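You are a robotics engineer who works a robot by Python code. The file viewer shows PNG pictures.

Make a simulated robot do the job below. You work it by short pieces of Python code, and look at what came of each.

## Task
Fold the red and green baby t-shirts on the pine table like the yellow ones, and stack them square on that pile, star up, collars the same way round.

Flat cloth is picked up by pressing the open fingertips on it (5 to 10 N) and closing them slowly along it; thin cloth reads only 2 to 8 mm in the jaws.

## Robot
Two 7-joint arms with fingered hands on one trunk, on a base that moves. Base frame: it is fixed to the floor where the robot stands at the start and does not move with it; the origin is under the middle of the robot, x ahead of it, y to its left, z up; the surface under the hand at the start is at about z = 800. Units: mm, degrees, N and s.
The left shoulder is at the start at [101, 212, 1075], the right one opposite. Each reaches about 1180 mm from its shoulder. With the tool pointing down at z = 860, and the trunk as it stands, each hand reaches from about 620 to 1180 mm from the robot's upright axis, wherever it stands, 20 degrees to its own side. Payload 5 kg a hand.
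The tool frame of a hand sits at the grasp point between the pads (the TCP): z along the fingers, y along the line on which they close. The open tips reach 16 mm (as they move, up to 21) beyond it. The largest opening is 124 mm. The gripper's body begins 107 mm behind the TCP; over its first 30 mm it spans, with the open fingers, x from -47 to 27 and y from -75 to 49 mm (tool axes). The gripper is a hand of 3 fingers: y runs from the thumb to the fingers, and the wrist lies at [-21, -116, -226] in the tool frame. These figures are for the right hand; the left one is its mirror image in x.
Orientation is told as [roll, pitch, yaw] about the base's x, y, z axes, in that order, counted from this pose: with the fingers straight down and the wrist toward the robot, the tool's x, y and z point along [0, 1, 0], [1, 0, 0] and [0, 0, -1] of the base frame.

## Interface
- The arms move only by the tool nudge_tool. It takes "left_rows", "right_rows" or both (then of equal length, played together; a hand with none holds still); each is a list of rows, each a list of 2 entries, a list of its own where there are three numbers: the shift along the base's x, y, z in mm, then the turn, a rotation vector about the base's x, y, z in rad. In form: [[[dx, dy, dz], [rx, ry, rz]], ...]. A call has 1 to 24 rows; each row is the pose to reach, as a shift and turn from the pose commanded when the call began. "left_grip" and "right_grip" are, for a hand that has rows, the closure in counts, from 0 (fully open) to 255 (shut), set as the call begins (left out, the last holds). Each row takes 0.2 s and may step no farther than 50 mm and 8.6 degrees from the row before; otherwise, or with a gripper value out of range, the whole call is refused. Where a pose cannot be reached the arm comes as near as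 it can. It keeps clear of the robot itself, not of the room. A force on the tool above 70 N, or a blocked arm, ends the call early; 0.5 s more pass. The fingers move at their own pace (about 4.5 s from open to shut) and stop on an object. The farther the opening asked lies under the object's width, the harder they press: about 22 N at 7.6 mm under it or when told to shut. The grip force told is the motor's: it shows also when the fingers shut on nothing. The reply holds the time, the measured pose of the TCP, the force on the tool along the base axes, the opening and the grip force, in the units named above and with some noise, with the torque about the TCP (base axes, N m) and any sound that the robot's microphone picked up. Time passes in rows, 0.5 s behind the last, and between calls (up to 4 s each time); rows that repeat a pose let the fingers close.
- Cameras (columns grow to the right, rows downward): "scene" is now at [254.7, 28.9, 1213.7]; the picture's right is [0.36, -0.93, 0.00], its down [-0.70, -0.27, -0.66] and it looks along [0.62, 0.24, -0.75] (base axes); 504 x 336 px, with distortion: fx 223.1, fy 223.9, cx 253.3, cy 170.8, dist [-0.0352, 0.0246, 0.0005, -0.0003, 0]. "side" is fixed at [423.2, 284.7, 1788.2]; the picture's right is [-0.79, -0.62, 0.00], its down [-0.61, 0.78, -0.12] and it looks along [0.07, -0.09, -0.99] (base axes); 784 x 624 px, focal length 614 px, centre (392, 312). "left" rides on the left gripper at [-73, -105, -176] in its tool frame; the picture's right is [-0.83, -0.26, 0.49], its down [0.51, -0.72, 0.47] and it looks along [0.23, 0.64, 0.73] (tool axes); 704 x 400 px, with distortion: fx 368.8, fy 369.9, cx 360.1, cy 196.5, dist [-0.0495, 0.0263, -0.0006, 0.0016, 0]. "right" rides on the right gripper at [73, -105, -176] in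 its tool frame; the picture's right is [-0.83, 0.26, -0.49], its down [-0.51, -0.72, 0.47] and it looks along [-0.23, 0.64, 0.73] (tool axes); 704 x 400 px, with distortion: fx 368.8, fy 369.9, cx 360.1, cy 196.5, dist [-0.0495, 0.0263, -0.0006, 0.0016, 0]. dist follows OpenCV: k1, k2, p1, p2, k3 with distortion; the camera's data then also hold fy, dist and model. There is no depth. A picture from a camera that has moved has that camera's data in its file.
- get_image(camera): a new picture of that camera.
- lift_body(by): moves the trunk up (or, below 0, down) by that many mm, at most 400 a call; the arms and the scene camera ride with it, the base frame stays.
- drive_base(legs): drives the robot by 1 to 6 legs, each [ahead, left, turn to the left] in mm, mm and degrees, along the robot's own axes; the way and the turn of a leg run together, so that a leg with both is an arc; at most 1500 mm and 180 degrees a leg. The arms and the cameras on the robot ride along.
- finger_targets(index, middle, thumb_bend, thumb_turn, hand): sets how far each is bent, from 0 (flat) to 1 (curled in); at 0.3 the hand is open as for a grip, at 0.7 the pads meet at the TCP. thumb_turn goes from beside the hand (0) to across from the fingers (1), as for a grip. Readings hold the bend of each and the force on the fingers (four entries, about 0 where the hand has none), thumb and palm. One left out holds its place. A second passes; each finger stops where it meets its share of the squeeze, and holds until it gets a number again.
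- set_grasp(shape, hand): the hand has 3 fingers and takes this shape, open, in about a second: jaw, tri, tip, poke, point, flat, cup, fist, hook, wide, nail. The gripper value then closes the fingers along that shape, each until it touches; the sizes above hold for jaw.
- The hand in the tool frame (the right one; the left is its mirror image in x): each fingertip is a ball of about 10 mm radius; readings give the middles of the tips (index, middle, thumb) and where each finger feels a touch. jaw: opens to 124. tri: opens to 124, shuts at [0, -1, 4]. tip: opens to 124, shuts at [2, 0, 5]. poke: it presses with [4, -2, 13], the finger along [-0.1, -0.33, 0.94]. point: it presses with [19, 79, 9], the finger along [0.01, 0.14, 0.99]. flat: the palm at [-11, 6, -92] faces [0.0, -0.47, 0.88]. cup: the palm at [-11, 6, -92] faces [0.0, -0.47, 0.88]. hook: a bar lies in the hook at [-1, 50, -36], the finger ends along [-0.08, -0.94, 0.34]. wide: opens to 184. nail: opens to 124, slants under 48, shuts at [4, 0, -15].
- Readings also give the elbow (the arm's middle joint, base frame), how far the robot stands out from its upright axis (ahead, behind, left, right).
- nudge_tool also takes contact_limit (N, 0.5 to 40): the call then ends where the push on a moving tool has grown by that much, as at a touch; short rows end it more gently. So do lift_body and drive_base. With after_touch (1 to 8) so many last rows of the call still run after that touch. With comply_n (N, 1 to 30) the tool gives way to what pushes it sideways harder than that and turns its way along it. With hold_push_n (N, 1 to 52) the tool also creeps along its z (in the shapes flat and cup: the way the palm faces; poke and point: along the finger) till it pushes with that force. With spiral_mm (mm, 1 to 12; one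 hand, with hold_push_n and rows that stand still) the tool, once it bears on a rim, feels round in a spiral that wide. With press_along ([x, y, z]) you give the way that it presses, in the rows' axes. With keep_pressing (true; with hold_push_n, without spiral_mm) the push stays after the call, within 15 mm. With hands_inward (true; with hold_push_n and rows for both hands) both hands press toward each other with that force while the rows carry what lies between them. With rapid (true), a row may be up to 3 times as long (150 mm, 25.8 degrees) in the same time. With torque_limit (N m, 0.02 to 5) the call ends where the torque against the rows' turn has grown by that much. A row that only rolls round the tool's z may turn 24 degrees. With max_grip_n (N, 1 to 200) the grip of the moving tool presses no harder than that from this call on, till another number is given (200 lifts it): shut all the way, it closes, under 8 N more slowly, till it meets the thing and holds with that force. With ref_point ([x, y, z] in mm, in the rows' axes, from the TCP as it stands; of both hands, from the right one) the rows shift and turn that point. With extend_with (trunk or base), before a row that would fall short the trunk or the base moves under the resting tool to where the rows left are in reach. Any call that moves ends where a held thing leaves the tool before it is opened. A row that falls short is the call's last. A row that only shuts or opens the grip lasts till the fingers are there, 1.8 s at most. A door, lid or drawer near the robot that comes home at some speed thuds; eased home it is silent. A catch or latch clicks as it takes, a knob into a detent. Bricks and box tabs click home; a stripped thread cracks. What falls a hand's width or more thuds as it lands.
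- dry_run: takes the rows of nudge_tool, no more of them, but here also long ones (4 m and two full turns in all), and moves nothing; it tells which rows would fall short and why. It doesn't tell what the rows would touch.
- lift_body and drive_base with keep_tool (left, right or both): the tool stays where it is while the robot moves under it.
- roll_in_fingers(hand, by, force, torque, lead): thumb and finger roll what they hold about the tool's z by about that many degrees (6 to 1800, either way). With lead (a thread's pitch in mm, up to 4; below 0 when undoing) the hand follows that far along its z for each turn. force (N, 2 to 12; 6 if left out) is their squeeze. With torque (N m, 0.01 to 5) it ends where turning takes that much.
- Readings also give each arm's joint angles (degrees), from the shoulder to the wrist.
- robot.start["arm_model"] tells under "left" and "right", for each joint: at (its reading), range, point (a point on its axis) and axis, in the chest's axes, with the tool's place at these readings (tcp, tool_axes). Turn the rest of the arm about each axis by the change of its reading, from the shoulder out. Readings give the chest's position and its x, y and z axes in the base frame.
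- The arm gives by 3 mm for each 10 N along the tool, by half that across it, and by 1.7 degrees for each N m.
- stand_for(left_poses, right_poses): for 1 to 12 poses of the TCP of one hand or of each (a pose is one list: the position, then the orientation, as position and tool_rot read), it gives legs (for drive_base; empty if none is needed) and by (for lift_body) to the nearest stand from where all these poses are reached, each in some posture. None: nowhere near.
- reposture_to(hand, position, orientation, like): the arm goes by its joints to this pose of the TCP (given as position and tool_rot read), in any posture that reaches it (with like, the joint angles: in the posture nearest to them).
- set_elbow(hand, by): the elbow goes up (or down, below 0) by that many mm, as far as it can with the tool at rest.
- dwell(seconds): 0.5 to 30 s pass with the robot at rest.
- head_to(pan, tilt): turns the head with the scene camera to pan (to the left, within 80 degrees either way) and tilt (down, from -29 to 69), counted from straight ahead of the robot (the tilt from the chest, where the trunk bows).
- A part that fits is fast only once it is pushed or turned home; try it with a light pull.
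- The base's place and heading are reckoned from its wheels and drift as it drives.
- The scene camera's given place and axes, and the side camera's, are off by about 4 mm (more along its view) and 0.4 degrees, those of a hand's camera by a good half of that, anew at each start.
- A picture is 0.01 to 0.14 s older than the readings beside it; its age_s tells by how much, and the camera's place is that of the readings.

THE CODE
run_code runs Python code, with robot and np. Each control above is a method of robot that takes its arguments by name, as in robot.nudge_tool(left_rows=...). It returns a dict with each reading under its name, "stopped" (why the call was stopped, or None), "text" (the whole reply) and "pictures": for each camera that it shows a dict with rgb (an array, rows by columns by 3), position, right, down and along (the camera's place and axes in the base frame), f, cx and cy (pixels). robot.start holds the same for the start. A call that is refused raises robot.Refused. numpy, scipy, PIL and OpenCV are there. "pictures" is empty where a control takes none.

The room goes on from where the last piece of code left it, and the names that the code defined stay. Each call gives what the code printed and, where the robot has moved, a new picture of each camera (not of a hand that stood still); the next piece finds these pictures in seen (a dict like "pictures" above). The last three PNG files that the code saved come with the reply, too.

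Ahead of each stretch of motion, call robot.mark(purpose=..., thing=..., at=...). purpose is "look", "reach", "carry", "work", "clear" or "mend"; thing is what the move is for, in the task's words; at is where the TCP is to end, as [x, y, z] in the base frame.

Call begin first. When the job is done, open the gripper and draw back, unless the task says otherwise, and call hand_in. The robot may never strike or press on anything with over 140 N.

Request:
begin()

```text
The code runs in /workdir/runs/start0.
t: 0.0
left_position: [477.6, 558.4, 1038.7]
left_tool_rot: [-0.1, 0.1, 0.1]
left_ft_force: [0.0, 0.0, 0.0]
left_moment: [0.0, 0.0, 0.0]
left_finger_gap: 123.8
left_gripper_force: 0.1
left_shape: jaw
left_bend: [0.3, 0.3, 0.3, 0.97]
left_finger forces: [0.1, 0.0, 0.0, 0.1, 0.0, 0.1]
left_fingertips: [[-9.5, 71.3, 3.8], [15.9, 71.9, 5.8], [0.1, -72.4, 2.0]]
left_joint angles: [16.0, 70.1, 64.9, 125.0, 84.6, -100.7, 17.1]
left_elbow: [69.1, 673.1, 946.0]
right_position: [694.1, 5.4, 1063.6]
right_tool_rot: [-0.1, 0.1, -0.3]
right_ft_force: [0.0, 0.0, 0.0]
right_moment: [0.0, 0.0, 0.0]
right_finger_gap: 123.8
right_gripper_force: 0.1
right_shape: jaw
right_bend: [0.3, 0.3, 0.3, 0.97]
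right_finger forces: [0.0, 0.0, 0.1, 0.1, 0.1, 0.0]
right_fingertips: [[9.1, 70.9, 3.9], [-16.2, 72.1, 4.1], [-0.1, -71.7, 2.4]]
right_joint angles: [141.6, 32.7, -79.3, 114.5, 72.5, -96.4, 79.2]
right_elbow: [507.1, -441.0, 1190.0]
trunk travel left (down, up): [-264.0, 300.0]
robot x, y, heading: [2.7, 0.6, 0.0]
stands out: [790.0, 300.0, 750.0, 520.0]
chest position: [85.2, -0.0, 1087.4]
chest axes: [[0.8018, -0.0001, -0.5976], [0.0001, 1.0, 0.0], [0.5976, -0.0001, 0.8018]]
head pan, tilt: [21.4, 48.6]
at 0 s; pictures: scene, right, left, side
```

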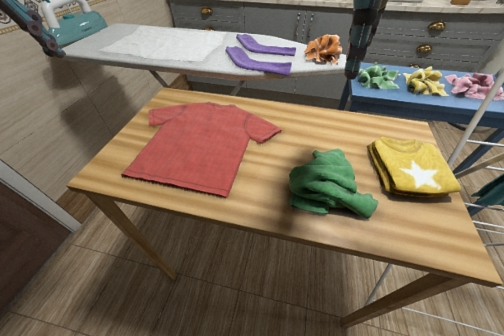

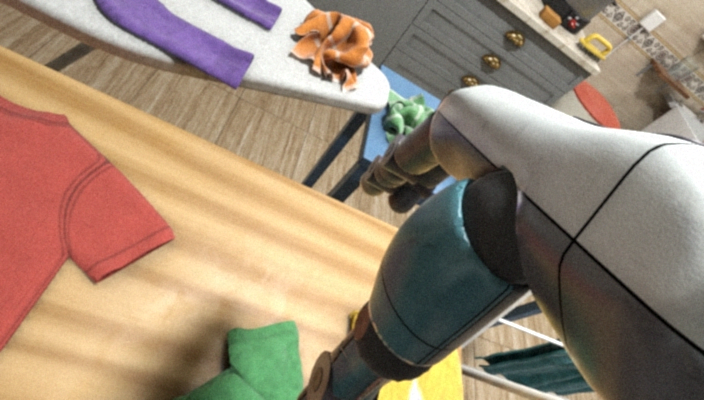

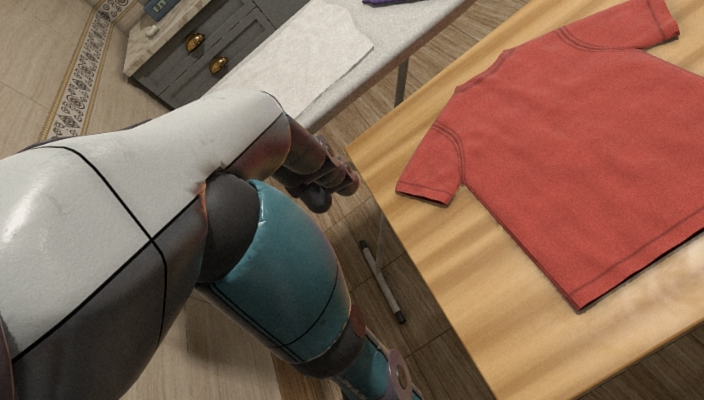

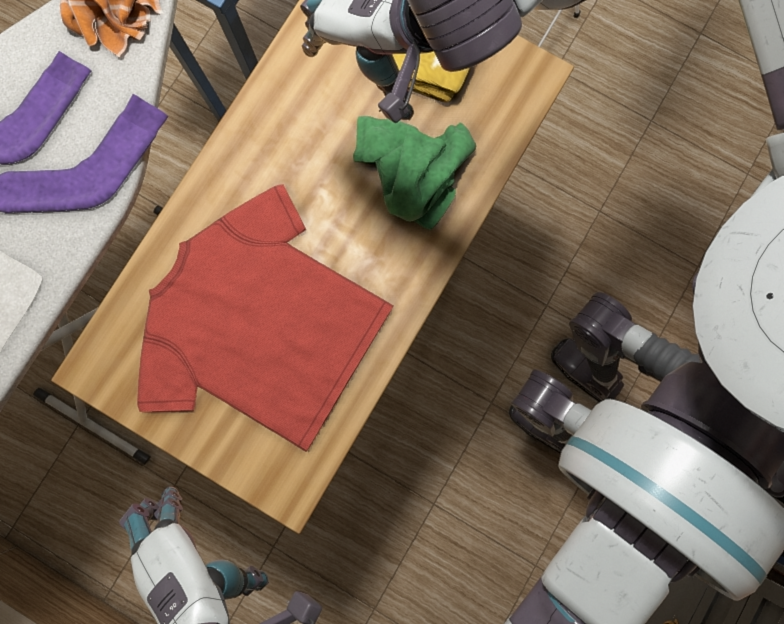

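```python
import cv2, numpy as np
from PIL import Image
st = robot.start
print(st.keys())
P = st['pictures']
for k,v in P.items():
    print(k, {kk:(vv if kk!='rgb' else vv.shape) for kk,vv in v.items()})
print(st['arm_model'])
Image.fromarray(P['scene']['rgb']).resize((1512,1008),Image.LANCZOS).save('scene_big.png')
Image.fromarray(P['side']['rgb']).resize((1568,1248),Image.LANCZOS).save('side_big.png')
```

```text
dict_keys(['stopped', 'text', 't', 'left_position', 'left_tool_rot', 'left_ft_force', 'left_moment', 'left_finger_gap', 'left_gripper_force', 'left_shape', 'left_bend', 'left_finger forces', 'left_fingertips', 'left_joint angles', 'left_elbow', 'right_position', 'right_tool_rot', 'right_ft_force', 'right_moment', 'right_finger_gap', 'right_gripper_force', 'right_shape', 'right_bend', 'right_finger forces', 'right_fingertips', 'right_joint angles', 'right_elbow', 'trunk travel left (down, up)', 'robot x, y, heading', 'stands out', 'chest position', 'chest axes', 'head pan, tilt', 'pictures', 'arm_model'])
scene {'position': array([ 254.7,   28.9, 1213.7]), 'right': array([ 0.3646, -0.9311,  0.    ]), 'down': array([-0.6982, -0.2734, -0.6616]), 'along': array([ 0.6161,  0.2413, -0.7498]), 'f': 223.1, 'cx': 253.3, 'cy': 170.8, 'fy': 223.9, 'dist': array([-0.0352,  0.0246,  0.0005, -0.0003,  0.    ]), 'model': 'radial', 'age_s': 0.017, 'rgb': (336, 504, 3)}
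right {'position': array([ 590.5,   79.3, 1240. ]), 'right': array([ 0.258 , -0.83  ,  0.4945]), 'down': array([-0.7245, -0.5047, -0.4692]), 'along': array([ 0.6391, -0.2372, -0.7316]), 'f': 368.8, 'cx': 360.1, 'cy': 196.5, 'fy': 369.9, 'dist': array([-0.0495,  0.0263, -0.0006,  0.0016,  0.    ]), 'model': 'radial', 'age_s': 0.047, 'rgb': (400, 704, 3)}
left {'position': array([ 373.9,  485.5, 1215. ]), 'right': array([-0.2613, -0.8319, -0.4897]), 'down': array([-0.7233,  0.5047, -0.4714]), 'along': array([ 0.6392,  0.231 , -0.7335]), 'f': 368.8, 'cx': 360.1, 'cy': 196.5, 'fy': 369.9, 'dist': array([-0.0495,  0.0263, -0.0006,  0.0016,  0.    ]), 'model': 'radial', 'age_s': 0.031, 'rgb': (400, 704, 3)}
side {'position': array([ 423.2,  284.7, 1788.2]), 'right': array([-0.7857, -0.6187,  0.    ]), 'down': array([-0.6145,  0.7804, -0.1154]), 'along': array([ 0.0714, -0.0906, -0.9933]), 'f': 614.1, 'cx': 392.0, 'cy': 312.0, 'age_s': 0.026, 'rgb': (624, 784, 3)}
{'left': {'at': [16.02, 70.06, 64.91, 125.04, 84.57, -100.73, 17.1], 'range': [[-66.0, 170.0], [-23.0, 147.0], [-147.0, 147.0], [2.0, 144.0], [-164.0, 164.0], [-115.0, 115.0], [-172.0, 172.0]], 'point': [[20.0, 127.9, 0.0], [20.0, 211.7, 0.0], [33.5, 346.6, -47.0], [71.2, 672.5, -123.2], [89.9, 666.0, 21.2], [116.0, 579.9, 307.7], [168.8, 579.9, 292.1]], 'axis': [[0.0, -1.0, 0.0], [0.9611, 0.0, 0.276], [-0.0941, -0.94, 0.3278], [0.9805, -0.1446, -0.1331], [-0.0872, 0.2869, -0.954], [-0.0825, -0.9564, -0.2801], [-0.9592, -0.0001, 0.2828]], 'slides': [False, False, False, False, False, False, False], 'tcp': [343.4, 558.4, 195.6], 'tool_axes': [[-0.0007, 1.0, -0.0021], [0.8031, 0.0018, 0.5958], [0.5958, -0.0013, -0.8031]]}, 'right': {'at': [141.55, 32.73, -79.25, 114.5, 72.45, -96.36, 79.24], 'range': [[-66.0, 170.0], [-23.0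, 147.0], [-147.0, 147.0], [2.0, 144.0], [-164.0, 164.0], [-115.0, 115.0], [-172.0, 172.0]], 'point': [[20.0, -128.0, 0.0], [20.0, -211.7, 0.0], [95.1, -289.3, 94.5], [276.9, -440.7, 334.3], [289.7, -308.1, 393.5], [275.0, -15.0, 456.8], [327.7, -15.2, 441.3]], 'axis': [[0.0, -1.0, 0.0], [0.7832, 0.0, -0.6218], [0.5231, -0.5407, 0.6588], [-0.8321, -0.1569, 0.532], [-0.0492, 0.9763, 0.2109], [0.2758, -0.1896, 0.9423], [0.9595, -0.0042, -0.2817]], 'slides': [False, False, False, False, False, False, False], 'tcp': [502.5, 5.5, 345.0], 'tool_axes': [[0.0049, 1.0, 0.0017], [0.8024, -0.005, 0.5968], [0.5968, -0.0015, -0.8024]]}}
at 0 s; pictures: scene_big.png, side_big.png
```

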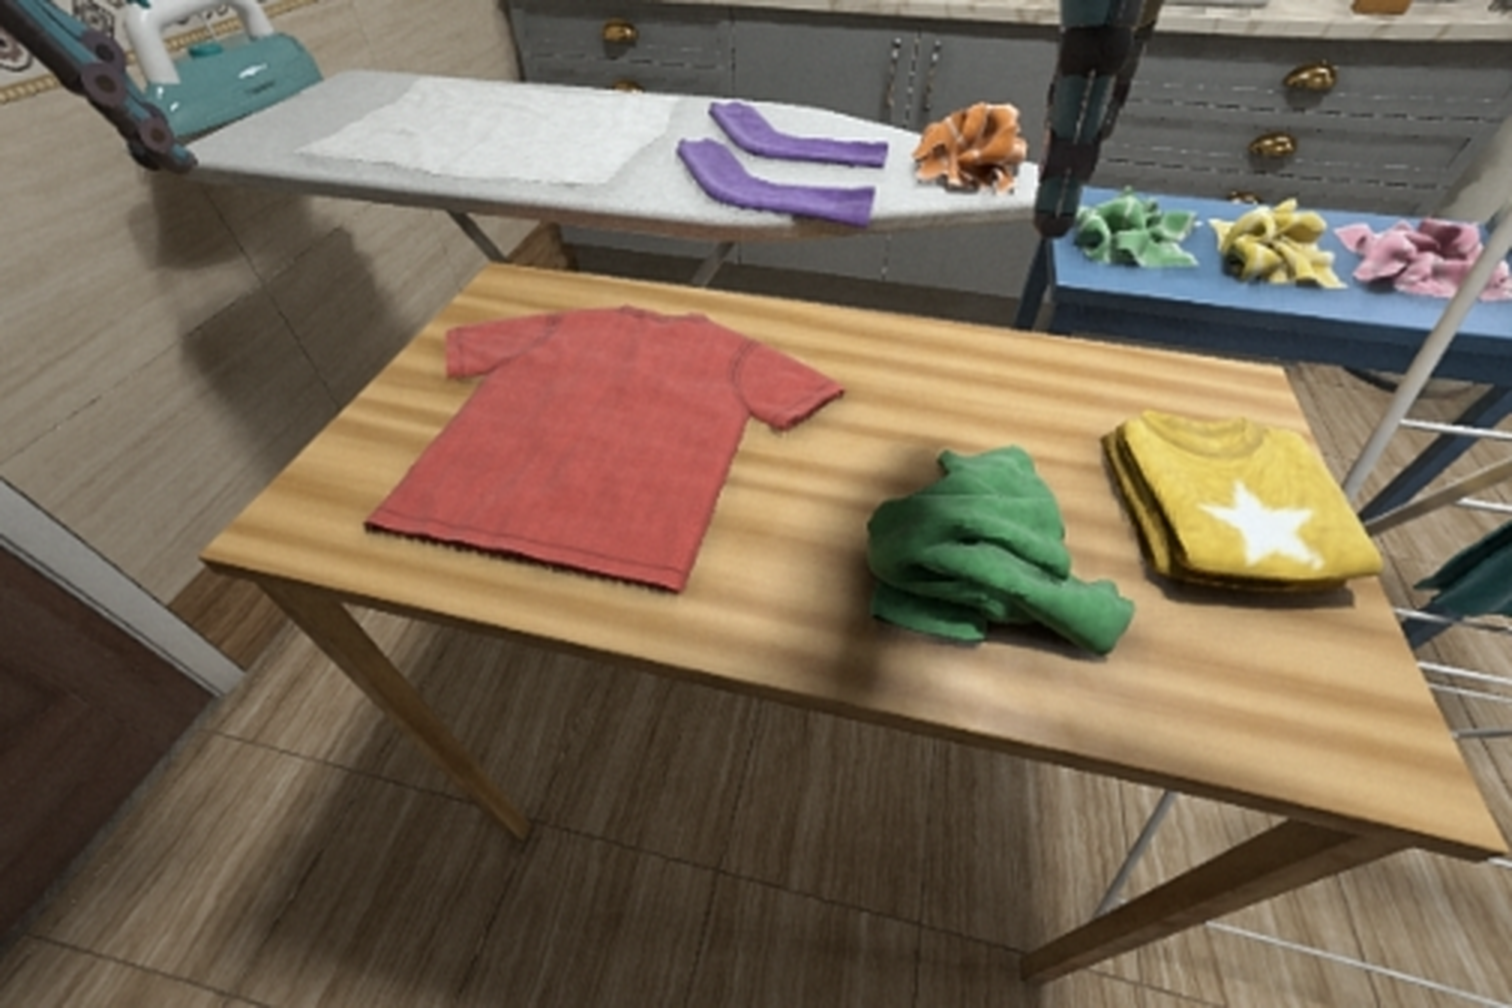

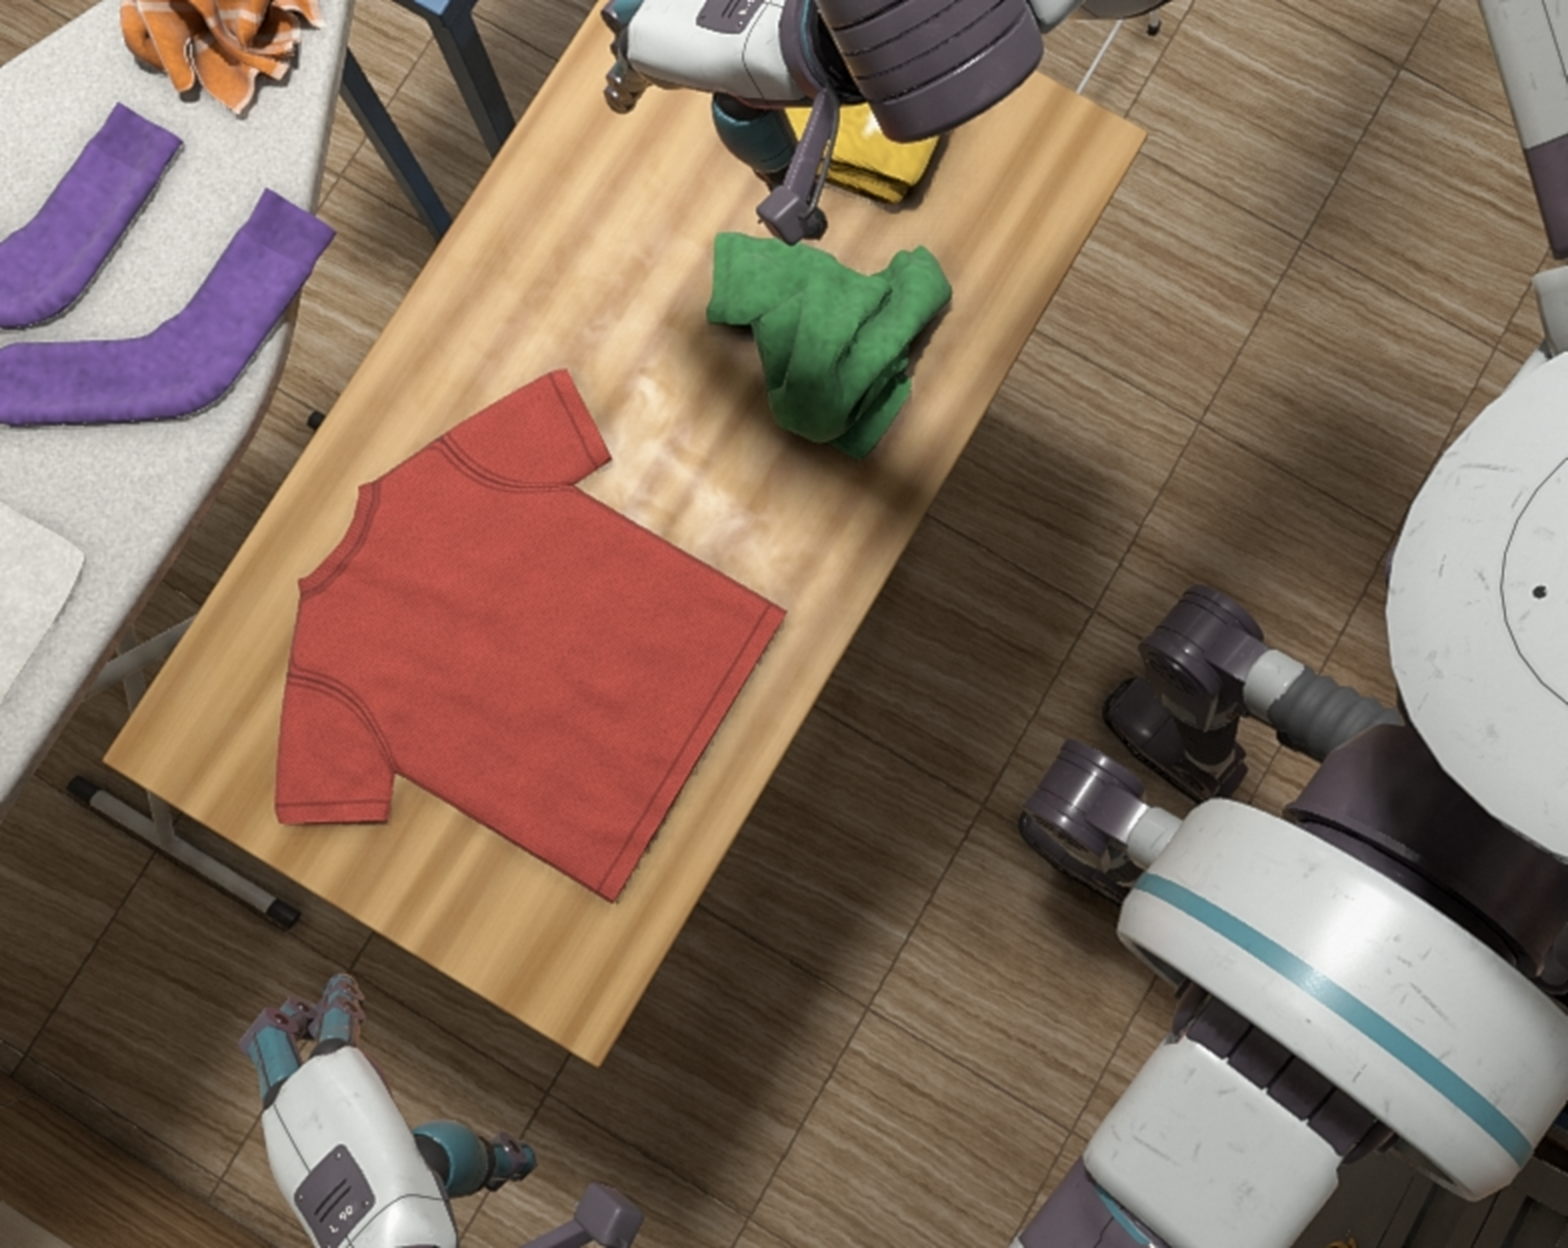

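```python
def Kd(c):
    K=np.array([[c['f'],0,c['cx']],[0,c.get('fy',c['f']),c['cy']],[0,0,1.]])
    return K, np.array(c.get('dist',np.zeros(5)),float)
def ray(c,uv):
    K,d=Kd(c)
    p=cv2.undistortPoints(np.array(uv,float).reshape(-1,1,2),K,d).reshape(-1,2)
    D=p[:,:1]*c['right']+p[:,1:]*c['down']+c['along']
    return D/np.linalg.norm(D,axis=1,keepdims=True)
def bp(c,uv,z):
    D=ray(c,uv); o=np.array(c['position'])
    t=(z-o[2])/D[:,2]
    r=o+D*t[:,None]
    return r[0] if np.ndim(uv)==1 else r
def proj(c,X):
    X=np.array(X,float); s=X.shape
    Y=X.reshape(-1,3)-c['position']
    x=Y@c['right']; y=Y@c['down']; z=Y@c['along']
    zz=np.where(z>1,z,np.nan)
    x=x/zz;y=y/zz
    K,d=Kd(c); r2=x*x+y*y
    k=1+d[0]*r2+d[1]*r2*r2+d[4]*r2**3
    xd=x*k+2*d[2]*x*y+d[3]*(r2+2*x*x); yd=y*k+d[2]*(r2+2*y*y)+2*d[3]*x*y
    uv=np.stack([K[0,0]*xd+K[0,2],K[1,1]*yd+K[1,2]],-1)
    return uv.reshape(s[:-1]+(2,))
def tri(obs):
    A=np.zeros((3,3));b=np.zeros(3)
    for c,uv in obs:
        d=ray(c,uv)[0]; M=np.eye(3)-np.outer(d,d); A+=M; b+=M@c['position']
    X=np.linalg.solve(A,b)
    res=[np.linalg.norm(np.cross(X-c['position'],ray(c,uv)[0])) for c,uv in obs]
    return X.round(1),np.round(res,1)
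def ortho(c,z=800,xr=(330,930),yr=(-400,600),s=1.5,grid=50,name=None,pts=None):
    # picture: up = +x, left = +y
    H=int((xr[1]-xr[0])*s);W=int((yr[1]-yr[0])*s)
    xs=xr[1]-np.arange(H)/s; ys=yr[1]-np.arange(W)/s
    X=np.stack(list(np.meshgrid(xs,ys,indexing='ij'))+[np.full((H,W),float(z))],-1)
    uv=np.nan_to_num(proj(c,X),nan=-100).astype(np.float32)
    im=cv2.remap(c['rgb'],uv[...,0],uv[...,1],cv2.INTER_CUBIC)
    im=np.ascontiguousarray(im)
    if grid:
        ov=im.copy()
        for x in range(int(np.ceil(xr[0]/grid))*grid,int(xr[1]),grid):
            r=int(round((xr[1]-x)*s)); cv2.line(ov,(0,r),(W,r),(255,255,255),1)
        for y in range(int(np.ceil(yr[0]/grid))*grid,int(yr[1]),grid):
            q=int(round((yr[1]-y)*s)); cv2.line(ov,(q,0),(q,H),(255,255,255),1)
        im=cv2.addWeighted(im,0.75,ov,0.25,0)
        for x in range(int(np.ceil(xr[0]/grid))*grid,int(xr[1]),grid):
            r=int(round((xr[1]-x)*s)); cv2.putText(im,str(x),(2,r-2),0,0.45,(0,255,255),1)
        for y in range(int(np.ceil(yr[0]/grid))*grid,int(yr[1]),grid):
            q=int(round((yr[1]-y)*s)); cv2.putText(im,str(y),(q+2,12),0,0.45,(0,255,255),1)
    if pts is not None:
        for p in pts:
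            cv2.circle(im,(int(round((yr[1]-p[1])*s)),int(round((xr[1]-p[0])*s))),4,(0,0,255),-1)
    if name: Image.fromarray(im).save(name)
    return im
sc,sd=P['scene'],P['side']
f3=lambda u,v:((u+.5)/3-.5,(v+.5)/3-.5)
f2=lambda u,v:((u+.5)/2-.5,(v+.5)/2-.5)
for n,a,b in [('tab NL',(201,558),(601,1066)),('tab FL',(486,265),(104,762)),('tab NR',(1508,855),(1147,131)),('hemL',(366,523),(616,903)),('hemR',(684,591),(786,610)),('slvRtop',(845,390),(567,369)),('slvRbot',(783,429),(610,460)),('slvLtop',(446,330),(279,824)),('slvLbot',(447,376),(389,821))]:
    print(n,tri([(sc,f3(*a)),(sd,f2(*b))]))
ortho(sd,name='o_side.png');ortho(sc,name='o_scene.png');
```

```text
tab NL (array([391.5, 554.7, 800.4]), array([1.2, 1.2]))
tab FL (array([847.9, 619.1, 805.1]), array([4.1, 4.1]))
tab NR (array([ 513.8, -332.5,  793.3]), array([0.6, 0.6]))
hemL (array([461.3, 448.9, 810.8]), array([0.1, 0.1]))
hemR (array([499.8, 185.4, 804.1]), array([0.7, 0.7]))
slvRtop (array([764.6, 140.6, 809.1]), array([0.8, 0.8]))
slvRbot (array([688.8, 177.4, 809.6]), array([0., 0.]))
slvLtop (array([706.9, 566.4, 810.9]), array([1.4, 1.4]))
slvLbot (array([640.2, 510.6, 812.6]), array([1.3, 1.3]))
at 0 s; pictures: o_side.png, o_scene.png
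```

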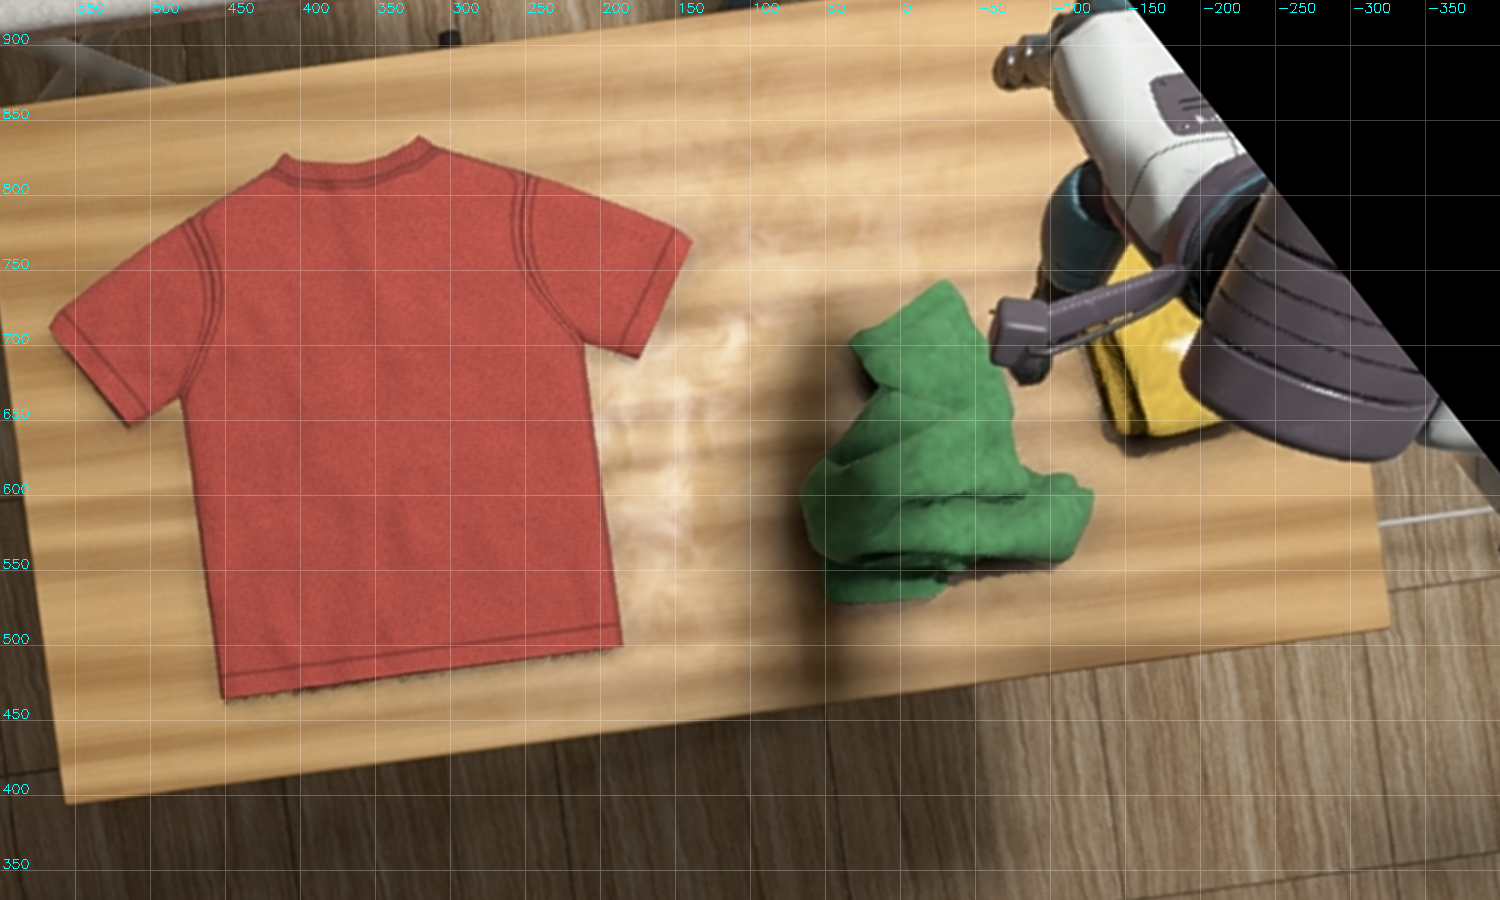

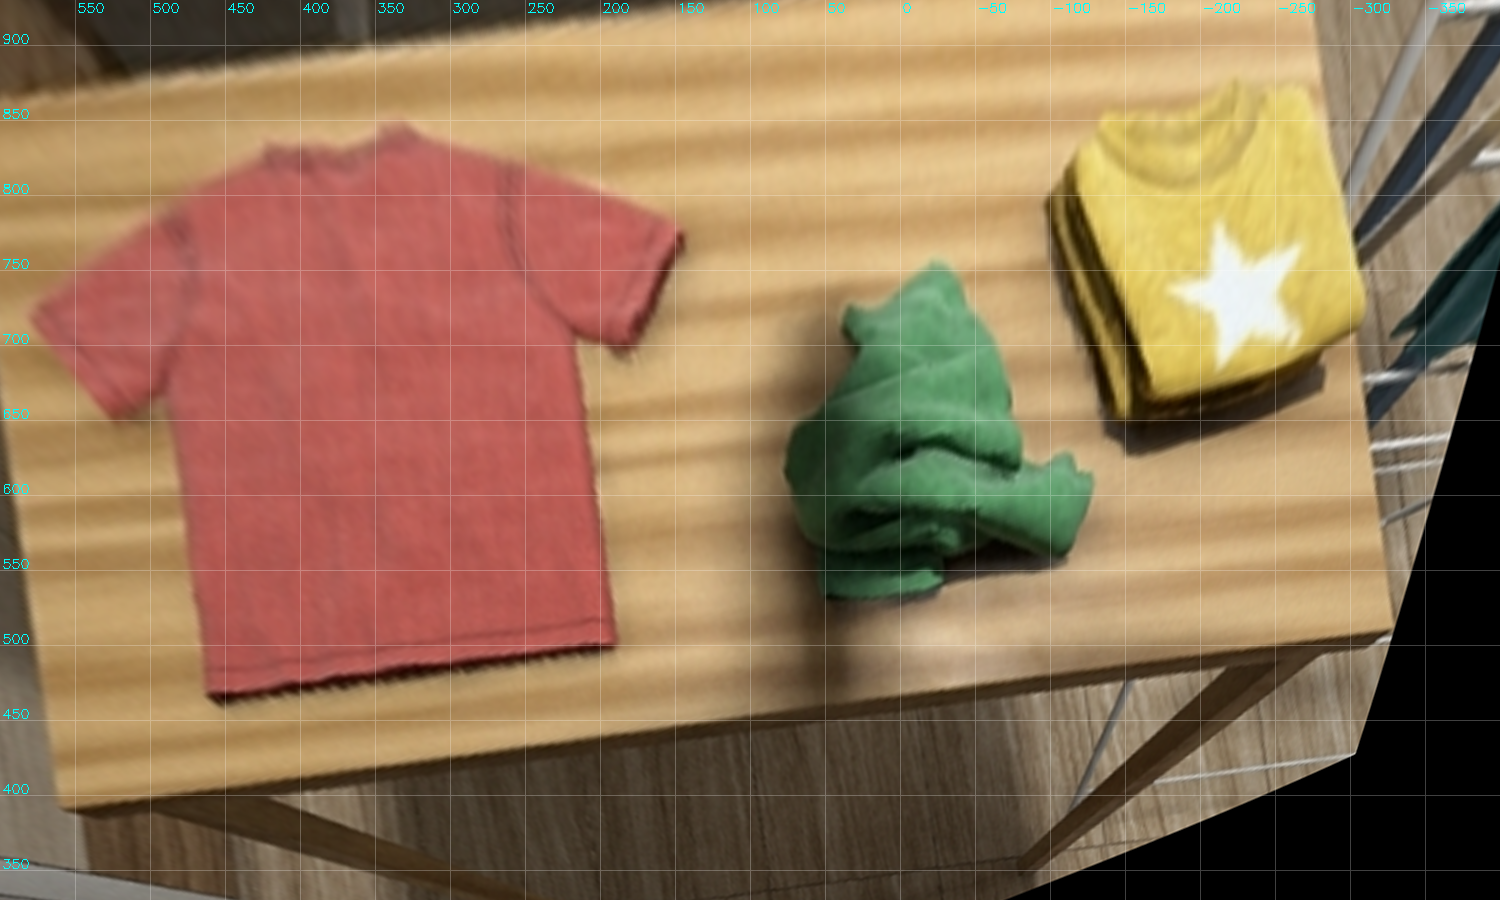

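```python
def grab(cam,n=1):
    ims=[];c=None
    for i in range(n):
        r=robot.get_image(camera=cam); c=r['pictures'][cam]; ims.append(c['rgb'].astype(float))
    c=dict(c); c['rgb']=np.mean(ims,0).round().astype(np.uint8); return c
def crop(c,box,k,name):
    im=c['rgb'][box[1]:box[3],box[0]:box[2]]
    Image.fromarray(im).resize((im.shape[1]*k,im.shape[0]*k),Image.BICUBIC).save(name)
sc=grab('scene',4); sd=grab('side',3)
crop(sc,(350,120,480,215),11,'a.png')
crop(sd,(335,35,495,240),6,'b.png')
crop(sc,(275,135,395,230),11,'c.png')
```

```text
at 0 s; pictures: a.png, b.png, c.png
```

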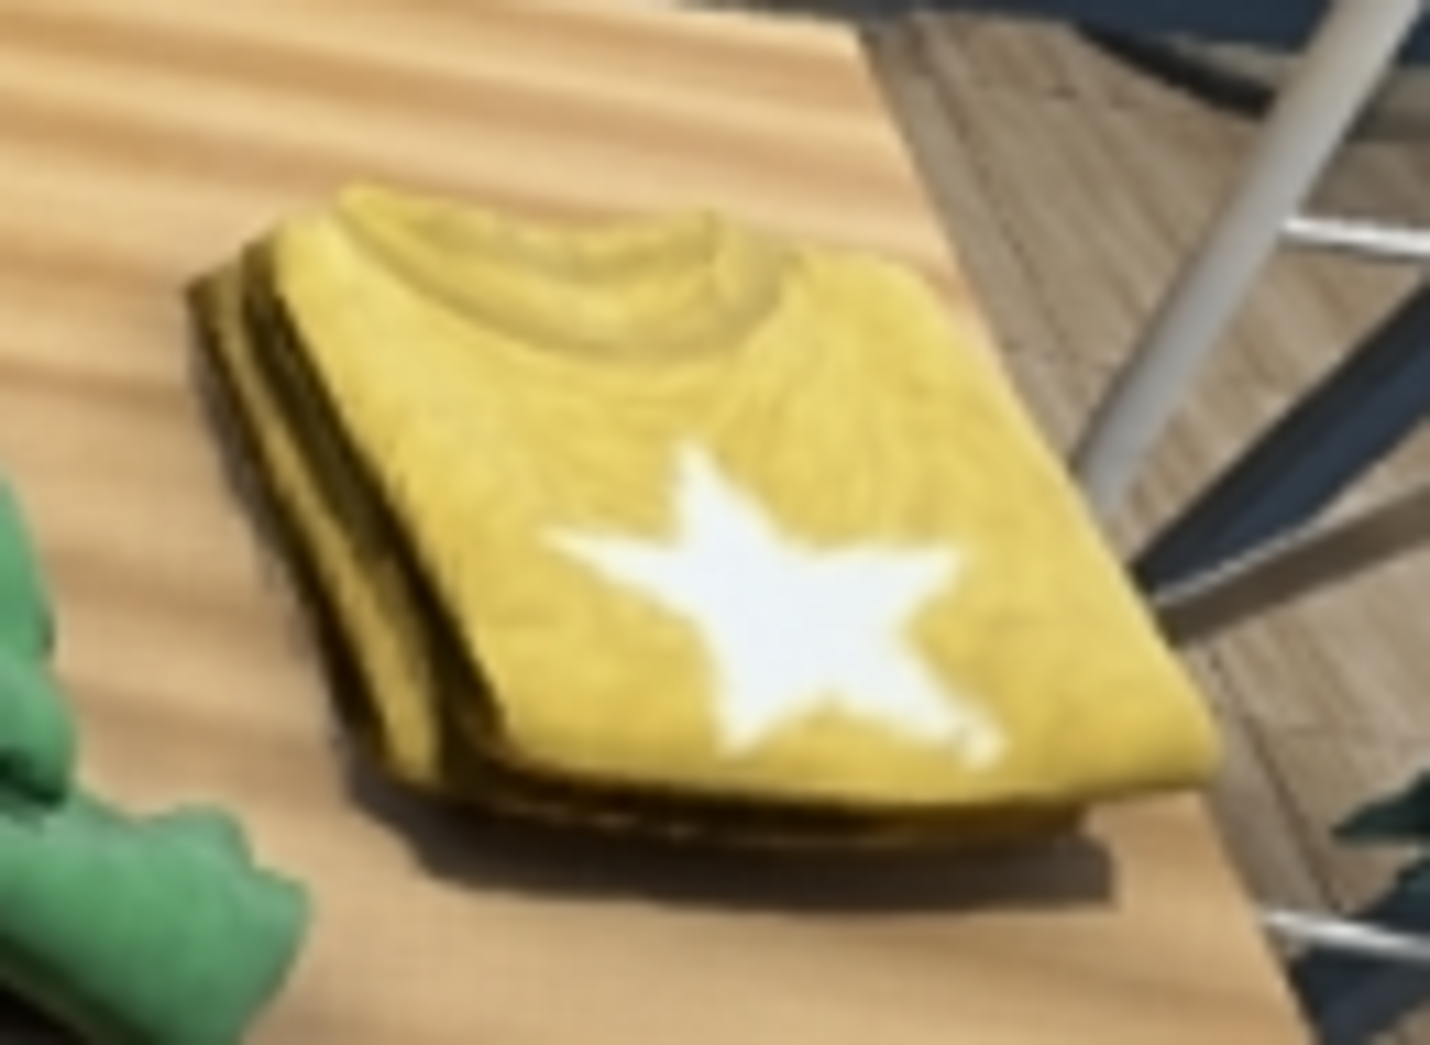

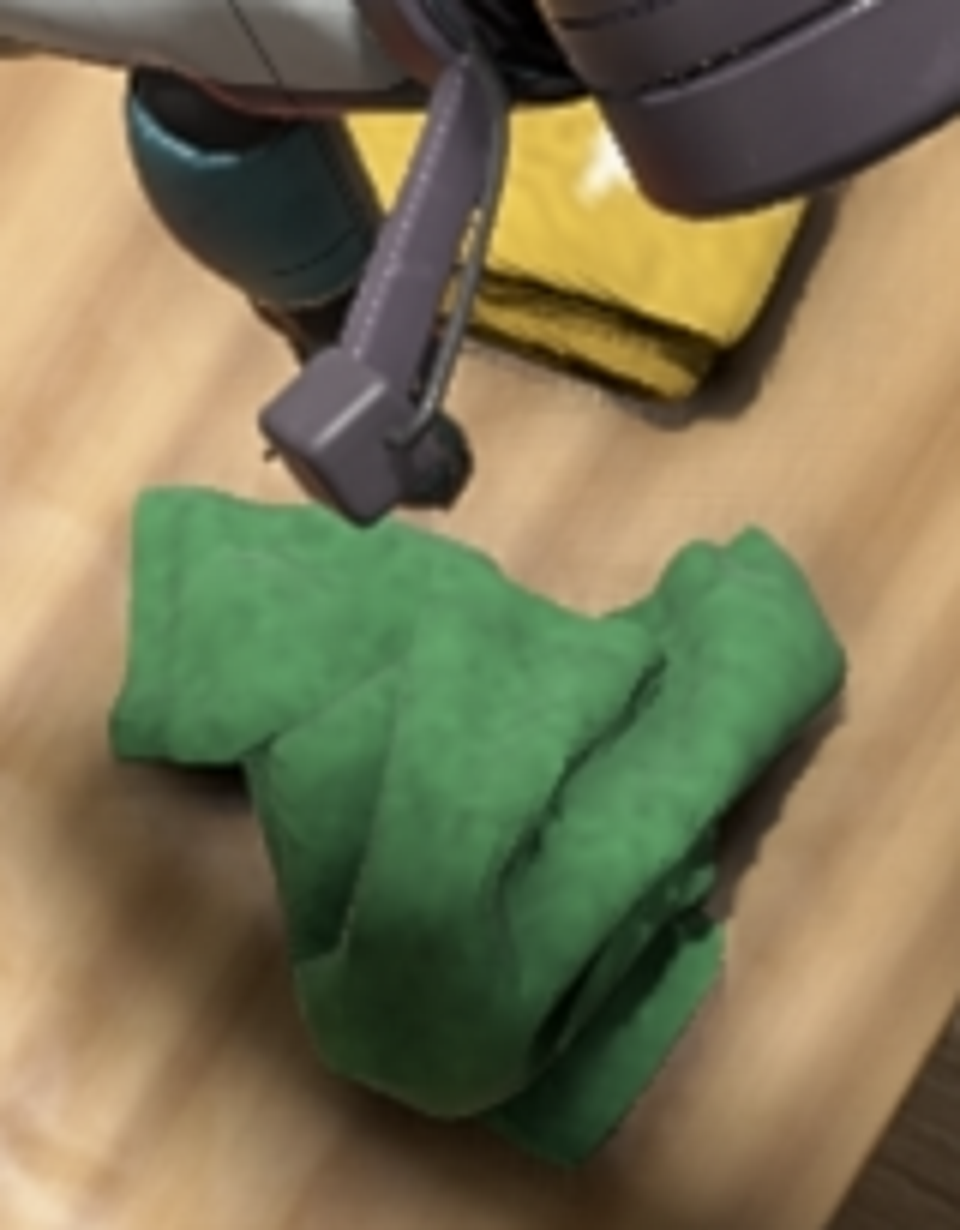

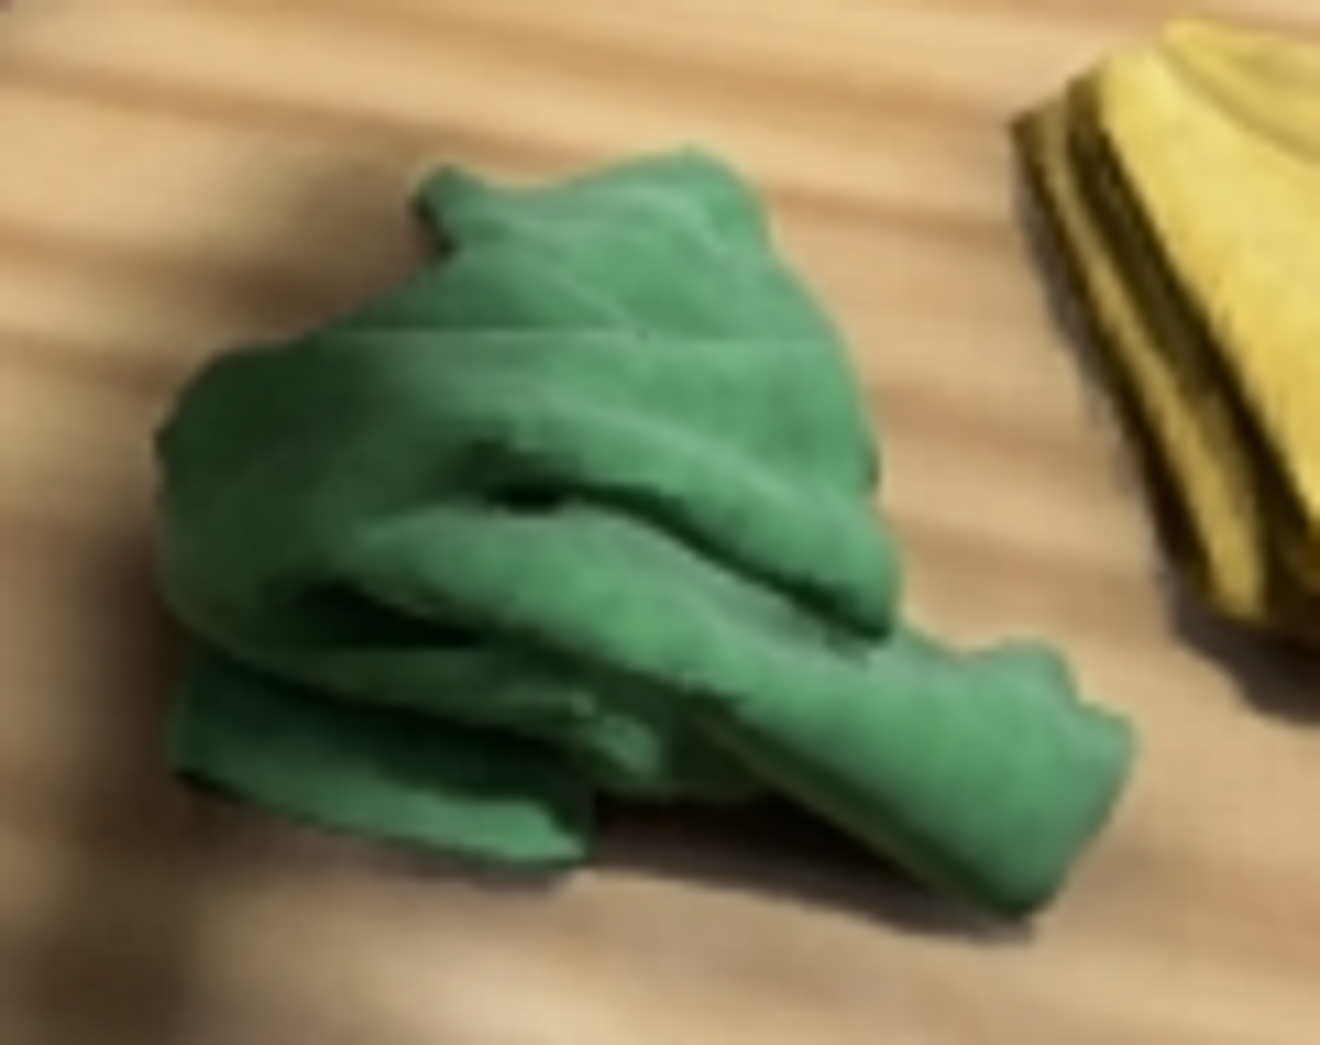

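```python
from scipy.spatial.transform import Rotation as Ro
from scipy.optimize import least_squares
L0,R0c=P['left'],P['right']
g=lambda u,v:(350+(u+.5)/11-.5,120+(v+.5)/11-.5)
h=lambda u,v:(335+(u+.5)/6-.5,35+(v+.5)/6-.5)
print('pile top NL',tri([(sc,g(520,755)),(sd,h(728,343))]))
print('pile low NL',tri([(sc,g(420,785)),(sd,h(685,393))]))
print('star left',tri([(sc,g(545,533)),(sd,h(583,193))]))
for z in (830,840,850):
    print(z,[bp(sc,g(*p),z).round(0)[:2].tolist() for p in [(520,760),(1220,770),(915,268),(275,228),(345,188),(712,212)]])
red={'hemL':(616,903),'hemR':(786,610),'slvRtop':(567,369),'slvRbot':(610,460),'pitR':(577,485),'slvLtop':(279,824),'slvLbot':(389,821),'pitL':(396,774),'neckL':(299,579),'neckR':(359,486)}
redp={k:bp(sd,f2(*v),806) for k,v in red.items()}
o=(redp['hemL']+redp['hemR'])/2; n=(redp['neckL']+redp['neckR'])/2
a=(n-o)/np.linalg.norm(n-o); b=np.array([-a[1],a[0],0]); print(o,np.degrees(np.arctan2(a[1],a[0])))
for k,v in redp.items(): print(k,v.round(0),round((v-o)@a),round((v-o)@b))
Image.fromarray(np.hstack([ortho(L0,806,(400,900),(100,600),1.5),ortho(R0c,806,(400,900),(-100,400),1.5)])).save('a.png')
B0=np.array([[0,1,0],[1,0,0],[0,0,-1.]]).T
def Rm(rpy): return Ro.from_euler('xyz',rpy,degrees=True).as_matrix()@B0
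def rpy_of(R): return Ro.from_matrix(R@B0.T).as_euler('xyz',degrees=True)
AM=st['arm_model']
def fk(hand,q,chest_p,chest_R,full=False):
    m=AM[hand]; R=np.eye(3); t=np.zeros(3); pts=[]
    for i in range(7):
        p=np.array(m['point'][i]); ax=np.array(m['axis'][i]); ax=ax/np.linalg.norm(ax)
        pts.append(chest_p+chest_R@(R@p+t))
        Ri=Ro.from_rotvec(ax*np.radians(q[i]-m['at'][i])).as_matrix()
        t=t+R@(p-Ri@p); R=R@Ri
    T=chest_p+chest_R@(R@np.array(m['tcp'])+t); A=chest_R@R@np.array(m['tool_axes']).T
    return (T,A,np.array(pts)) if full else (T,A)
cp=np.array(st['chest position']); cR=np.array(st['chest axes']).T
for hd in ('left','right'):
    T,A,pts=fk(hd,st[hd+'_joint angles'],cp,cR,True); print(T.round(1),rpy_of(A).round(1)); print(pts.round(0))
```

```text
pile top NL (array([ 634.2, -153.3,  832.4]), array([1.2, 1.2]))
pile low NL (array([ 639.3, -143.9,  811.3]), array([1.2, 1.2]))
star left (array([ 688.8, -156.9,  842.2]), array([0.1, 0.1]))
830 [[636.0, -156.0], [683.0, -284.0], [827.0, -249.0], [786.0, -106.0], [808.0, -122.0], [832.0, -206.0]]
840 [[626.0, -151.0], [672.0, -276.0], [812.0, -242.0], [772.0, -103.0], [794.0, -118.0], [817.0, -199.0]]
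850 [[616.0, -146.0], [661.0, -268.0], [798.0, -234.0], [758.0, -99.0], [779.0, -114.0], [802.0, -193.0]]
[480.86359112 317.39943169 806.        ] 7.693416165300284
hemL [462. 450. 806.] -1 134
hemR [500. 185. 806.] 1 -134
slvRtop [766. 139. 806.] 259 -215
slvRbot [690. 177. 806.] 188 -167
pitR [698. 210. 806.] 200 -136
slvLtop [709. 567. 806.] 260 217
slvLbot [643. 511. 806.] 186 171
pitL [662. 480. 806.] 201 137
neckL [825. 409. 806.] 353 45
neckR [837. 321. 806.] 353 -45
[ 477.7  558.3 1039.1] [-0.1  0.1  0.1]
[[ 101.  128. 1075.]
 [ 101.  212. 1075.]
 [  84.  347. 1030.]
 [  69.  673.  946.]
 [ 170.  666. 1051.]
 [ 362.  580. 1265.]
 [ 395.  580. 1221.]]
[ 694.     5.4 1063.6] [-0.2  0.1 -0.3]
[[ 101. -128. 1075.]
 [ 101. -212. 1075.]
 [ 218. -289. 1106.]
 [ 507. -441. 1190.]
 [ 553. -308. 1230.]
 [ 579.  -15. 1289.]
 [ 611.  -15. 1245.]]
at 0 s; pictures: a.png
```

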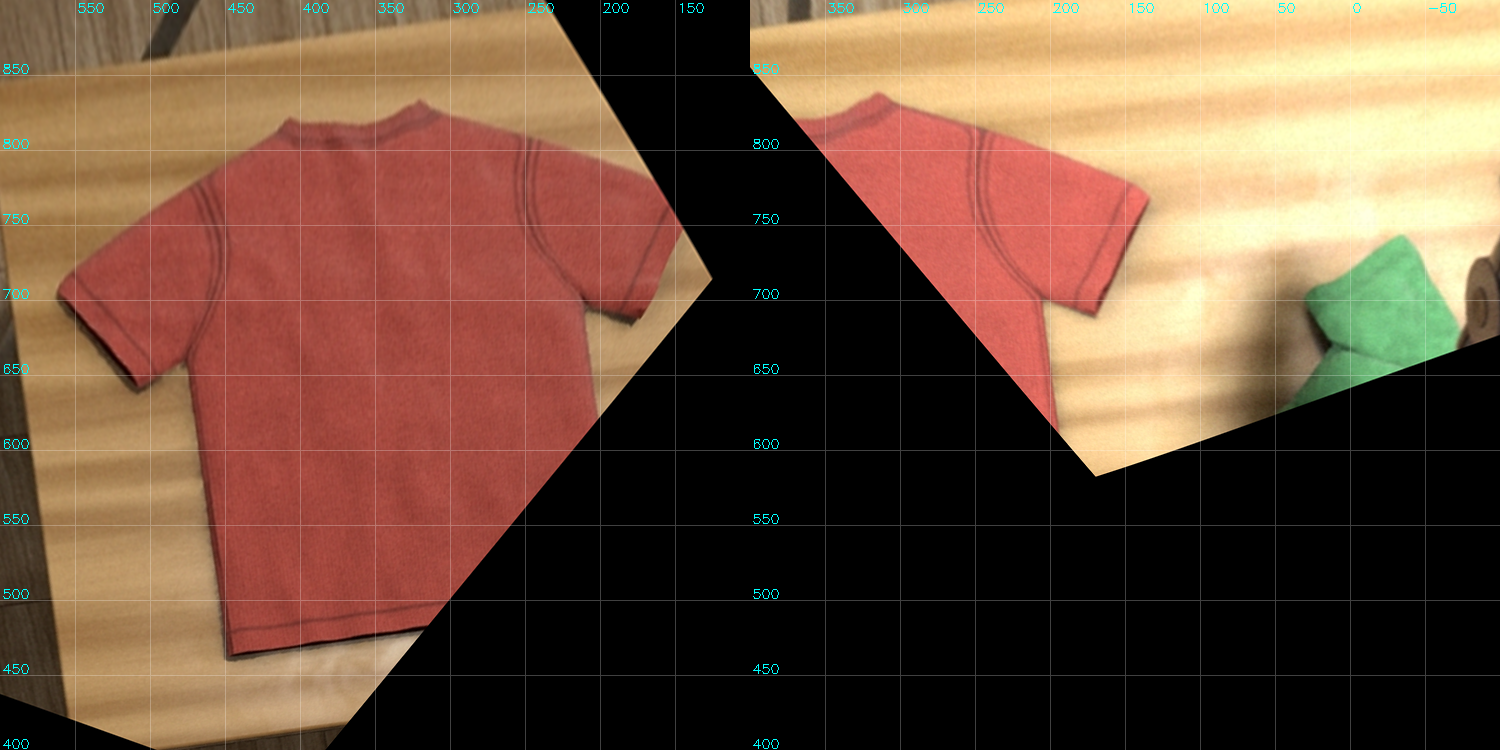

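```python
im=ortho(sd,0,(-1100,1500),(-1000,1600),0.45,200); 
Image.fromarray(im).save('a.png')
cr=sd['rgb'][520:624,660:784].astype(float); Image.fromarray(np.clip(cr*2,0,255).astype(np.uint8)).resize((992,832),Image.BICUBIC).save('b.png')
TH=7.7
def S(u,v,z,o=o,th=TH):
    c,s=np.cos(np.radians(th)),np.sin(np.radians(th))
    return np.array([o[0]+u*c-v*s,o[1]+u*s+v*c,z])
def Rz(d): return Ro.from_euler('z',d,degrees=True).as_matrix()
def Rt(yaw,tilt=0,roll=0):
    # tilt>0: top of the hand leans to the fingers' side
    return Rz(yaw)@Ro.from_euler('y',tilt,degrees=True).as_matrix()@Ro.from_euler('x',roll,degrees=True).as_matrix()@B0
def pose(p,R): return [float(x) for x in p]+[float(x) for x in rpy_of(R)]
LP=[pose(S(245,195,816),Rt(TH-90)),pose(S(245,-60,835),Rt(TH-90,45)),pose(S(20,-120,816),Rt(TH+90)),pose(S(20,0,835),Rt(TH+90,45))]
RP=[pose(S(20,120,816),Rt(TH-90)),pose(S(20,0,835),Rt(TH-90,45)),pose(S(245,-195,816),Rt(TH+90)),pose(S(245,60,835),Rt(TH+90,45))]
print(robot.stand_for(left_poses=LP,right_poses=RP)['text'])
LP2=[pose(S(245,195,816),Rt(TH-60)),pose(S(245,-60,835),Rt(TH-60,45)),pose(S(20,-120,816),Rt(TH+45)),pose(S(20,0,835),Rt(TH+45,45))]
RP2=[pose(S(20,120,816),Rt(TH-45)),pose(S(20,0,835),Rt(TH-45,45)),pose(S(245,-195,816),Rt(TH+60)),pose(S(245,60,835),Rt(TH+60,45))]
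print(robot.stand_for(left_poses=LP2,right_poses=RP2)['text'])
```

```text
legs: [[75.0, 150.0, 0.0], [0.0, 0.0, 15.0]]
by: 100.0
legs: [[75.0, 300.0, 0.0]]
by: 100.0
at 0 s; pictures: scene, side, a.png, b.png
```

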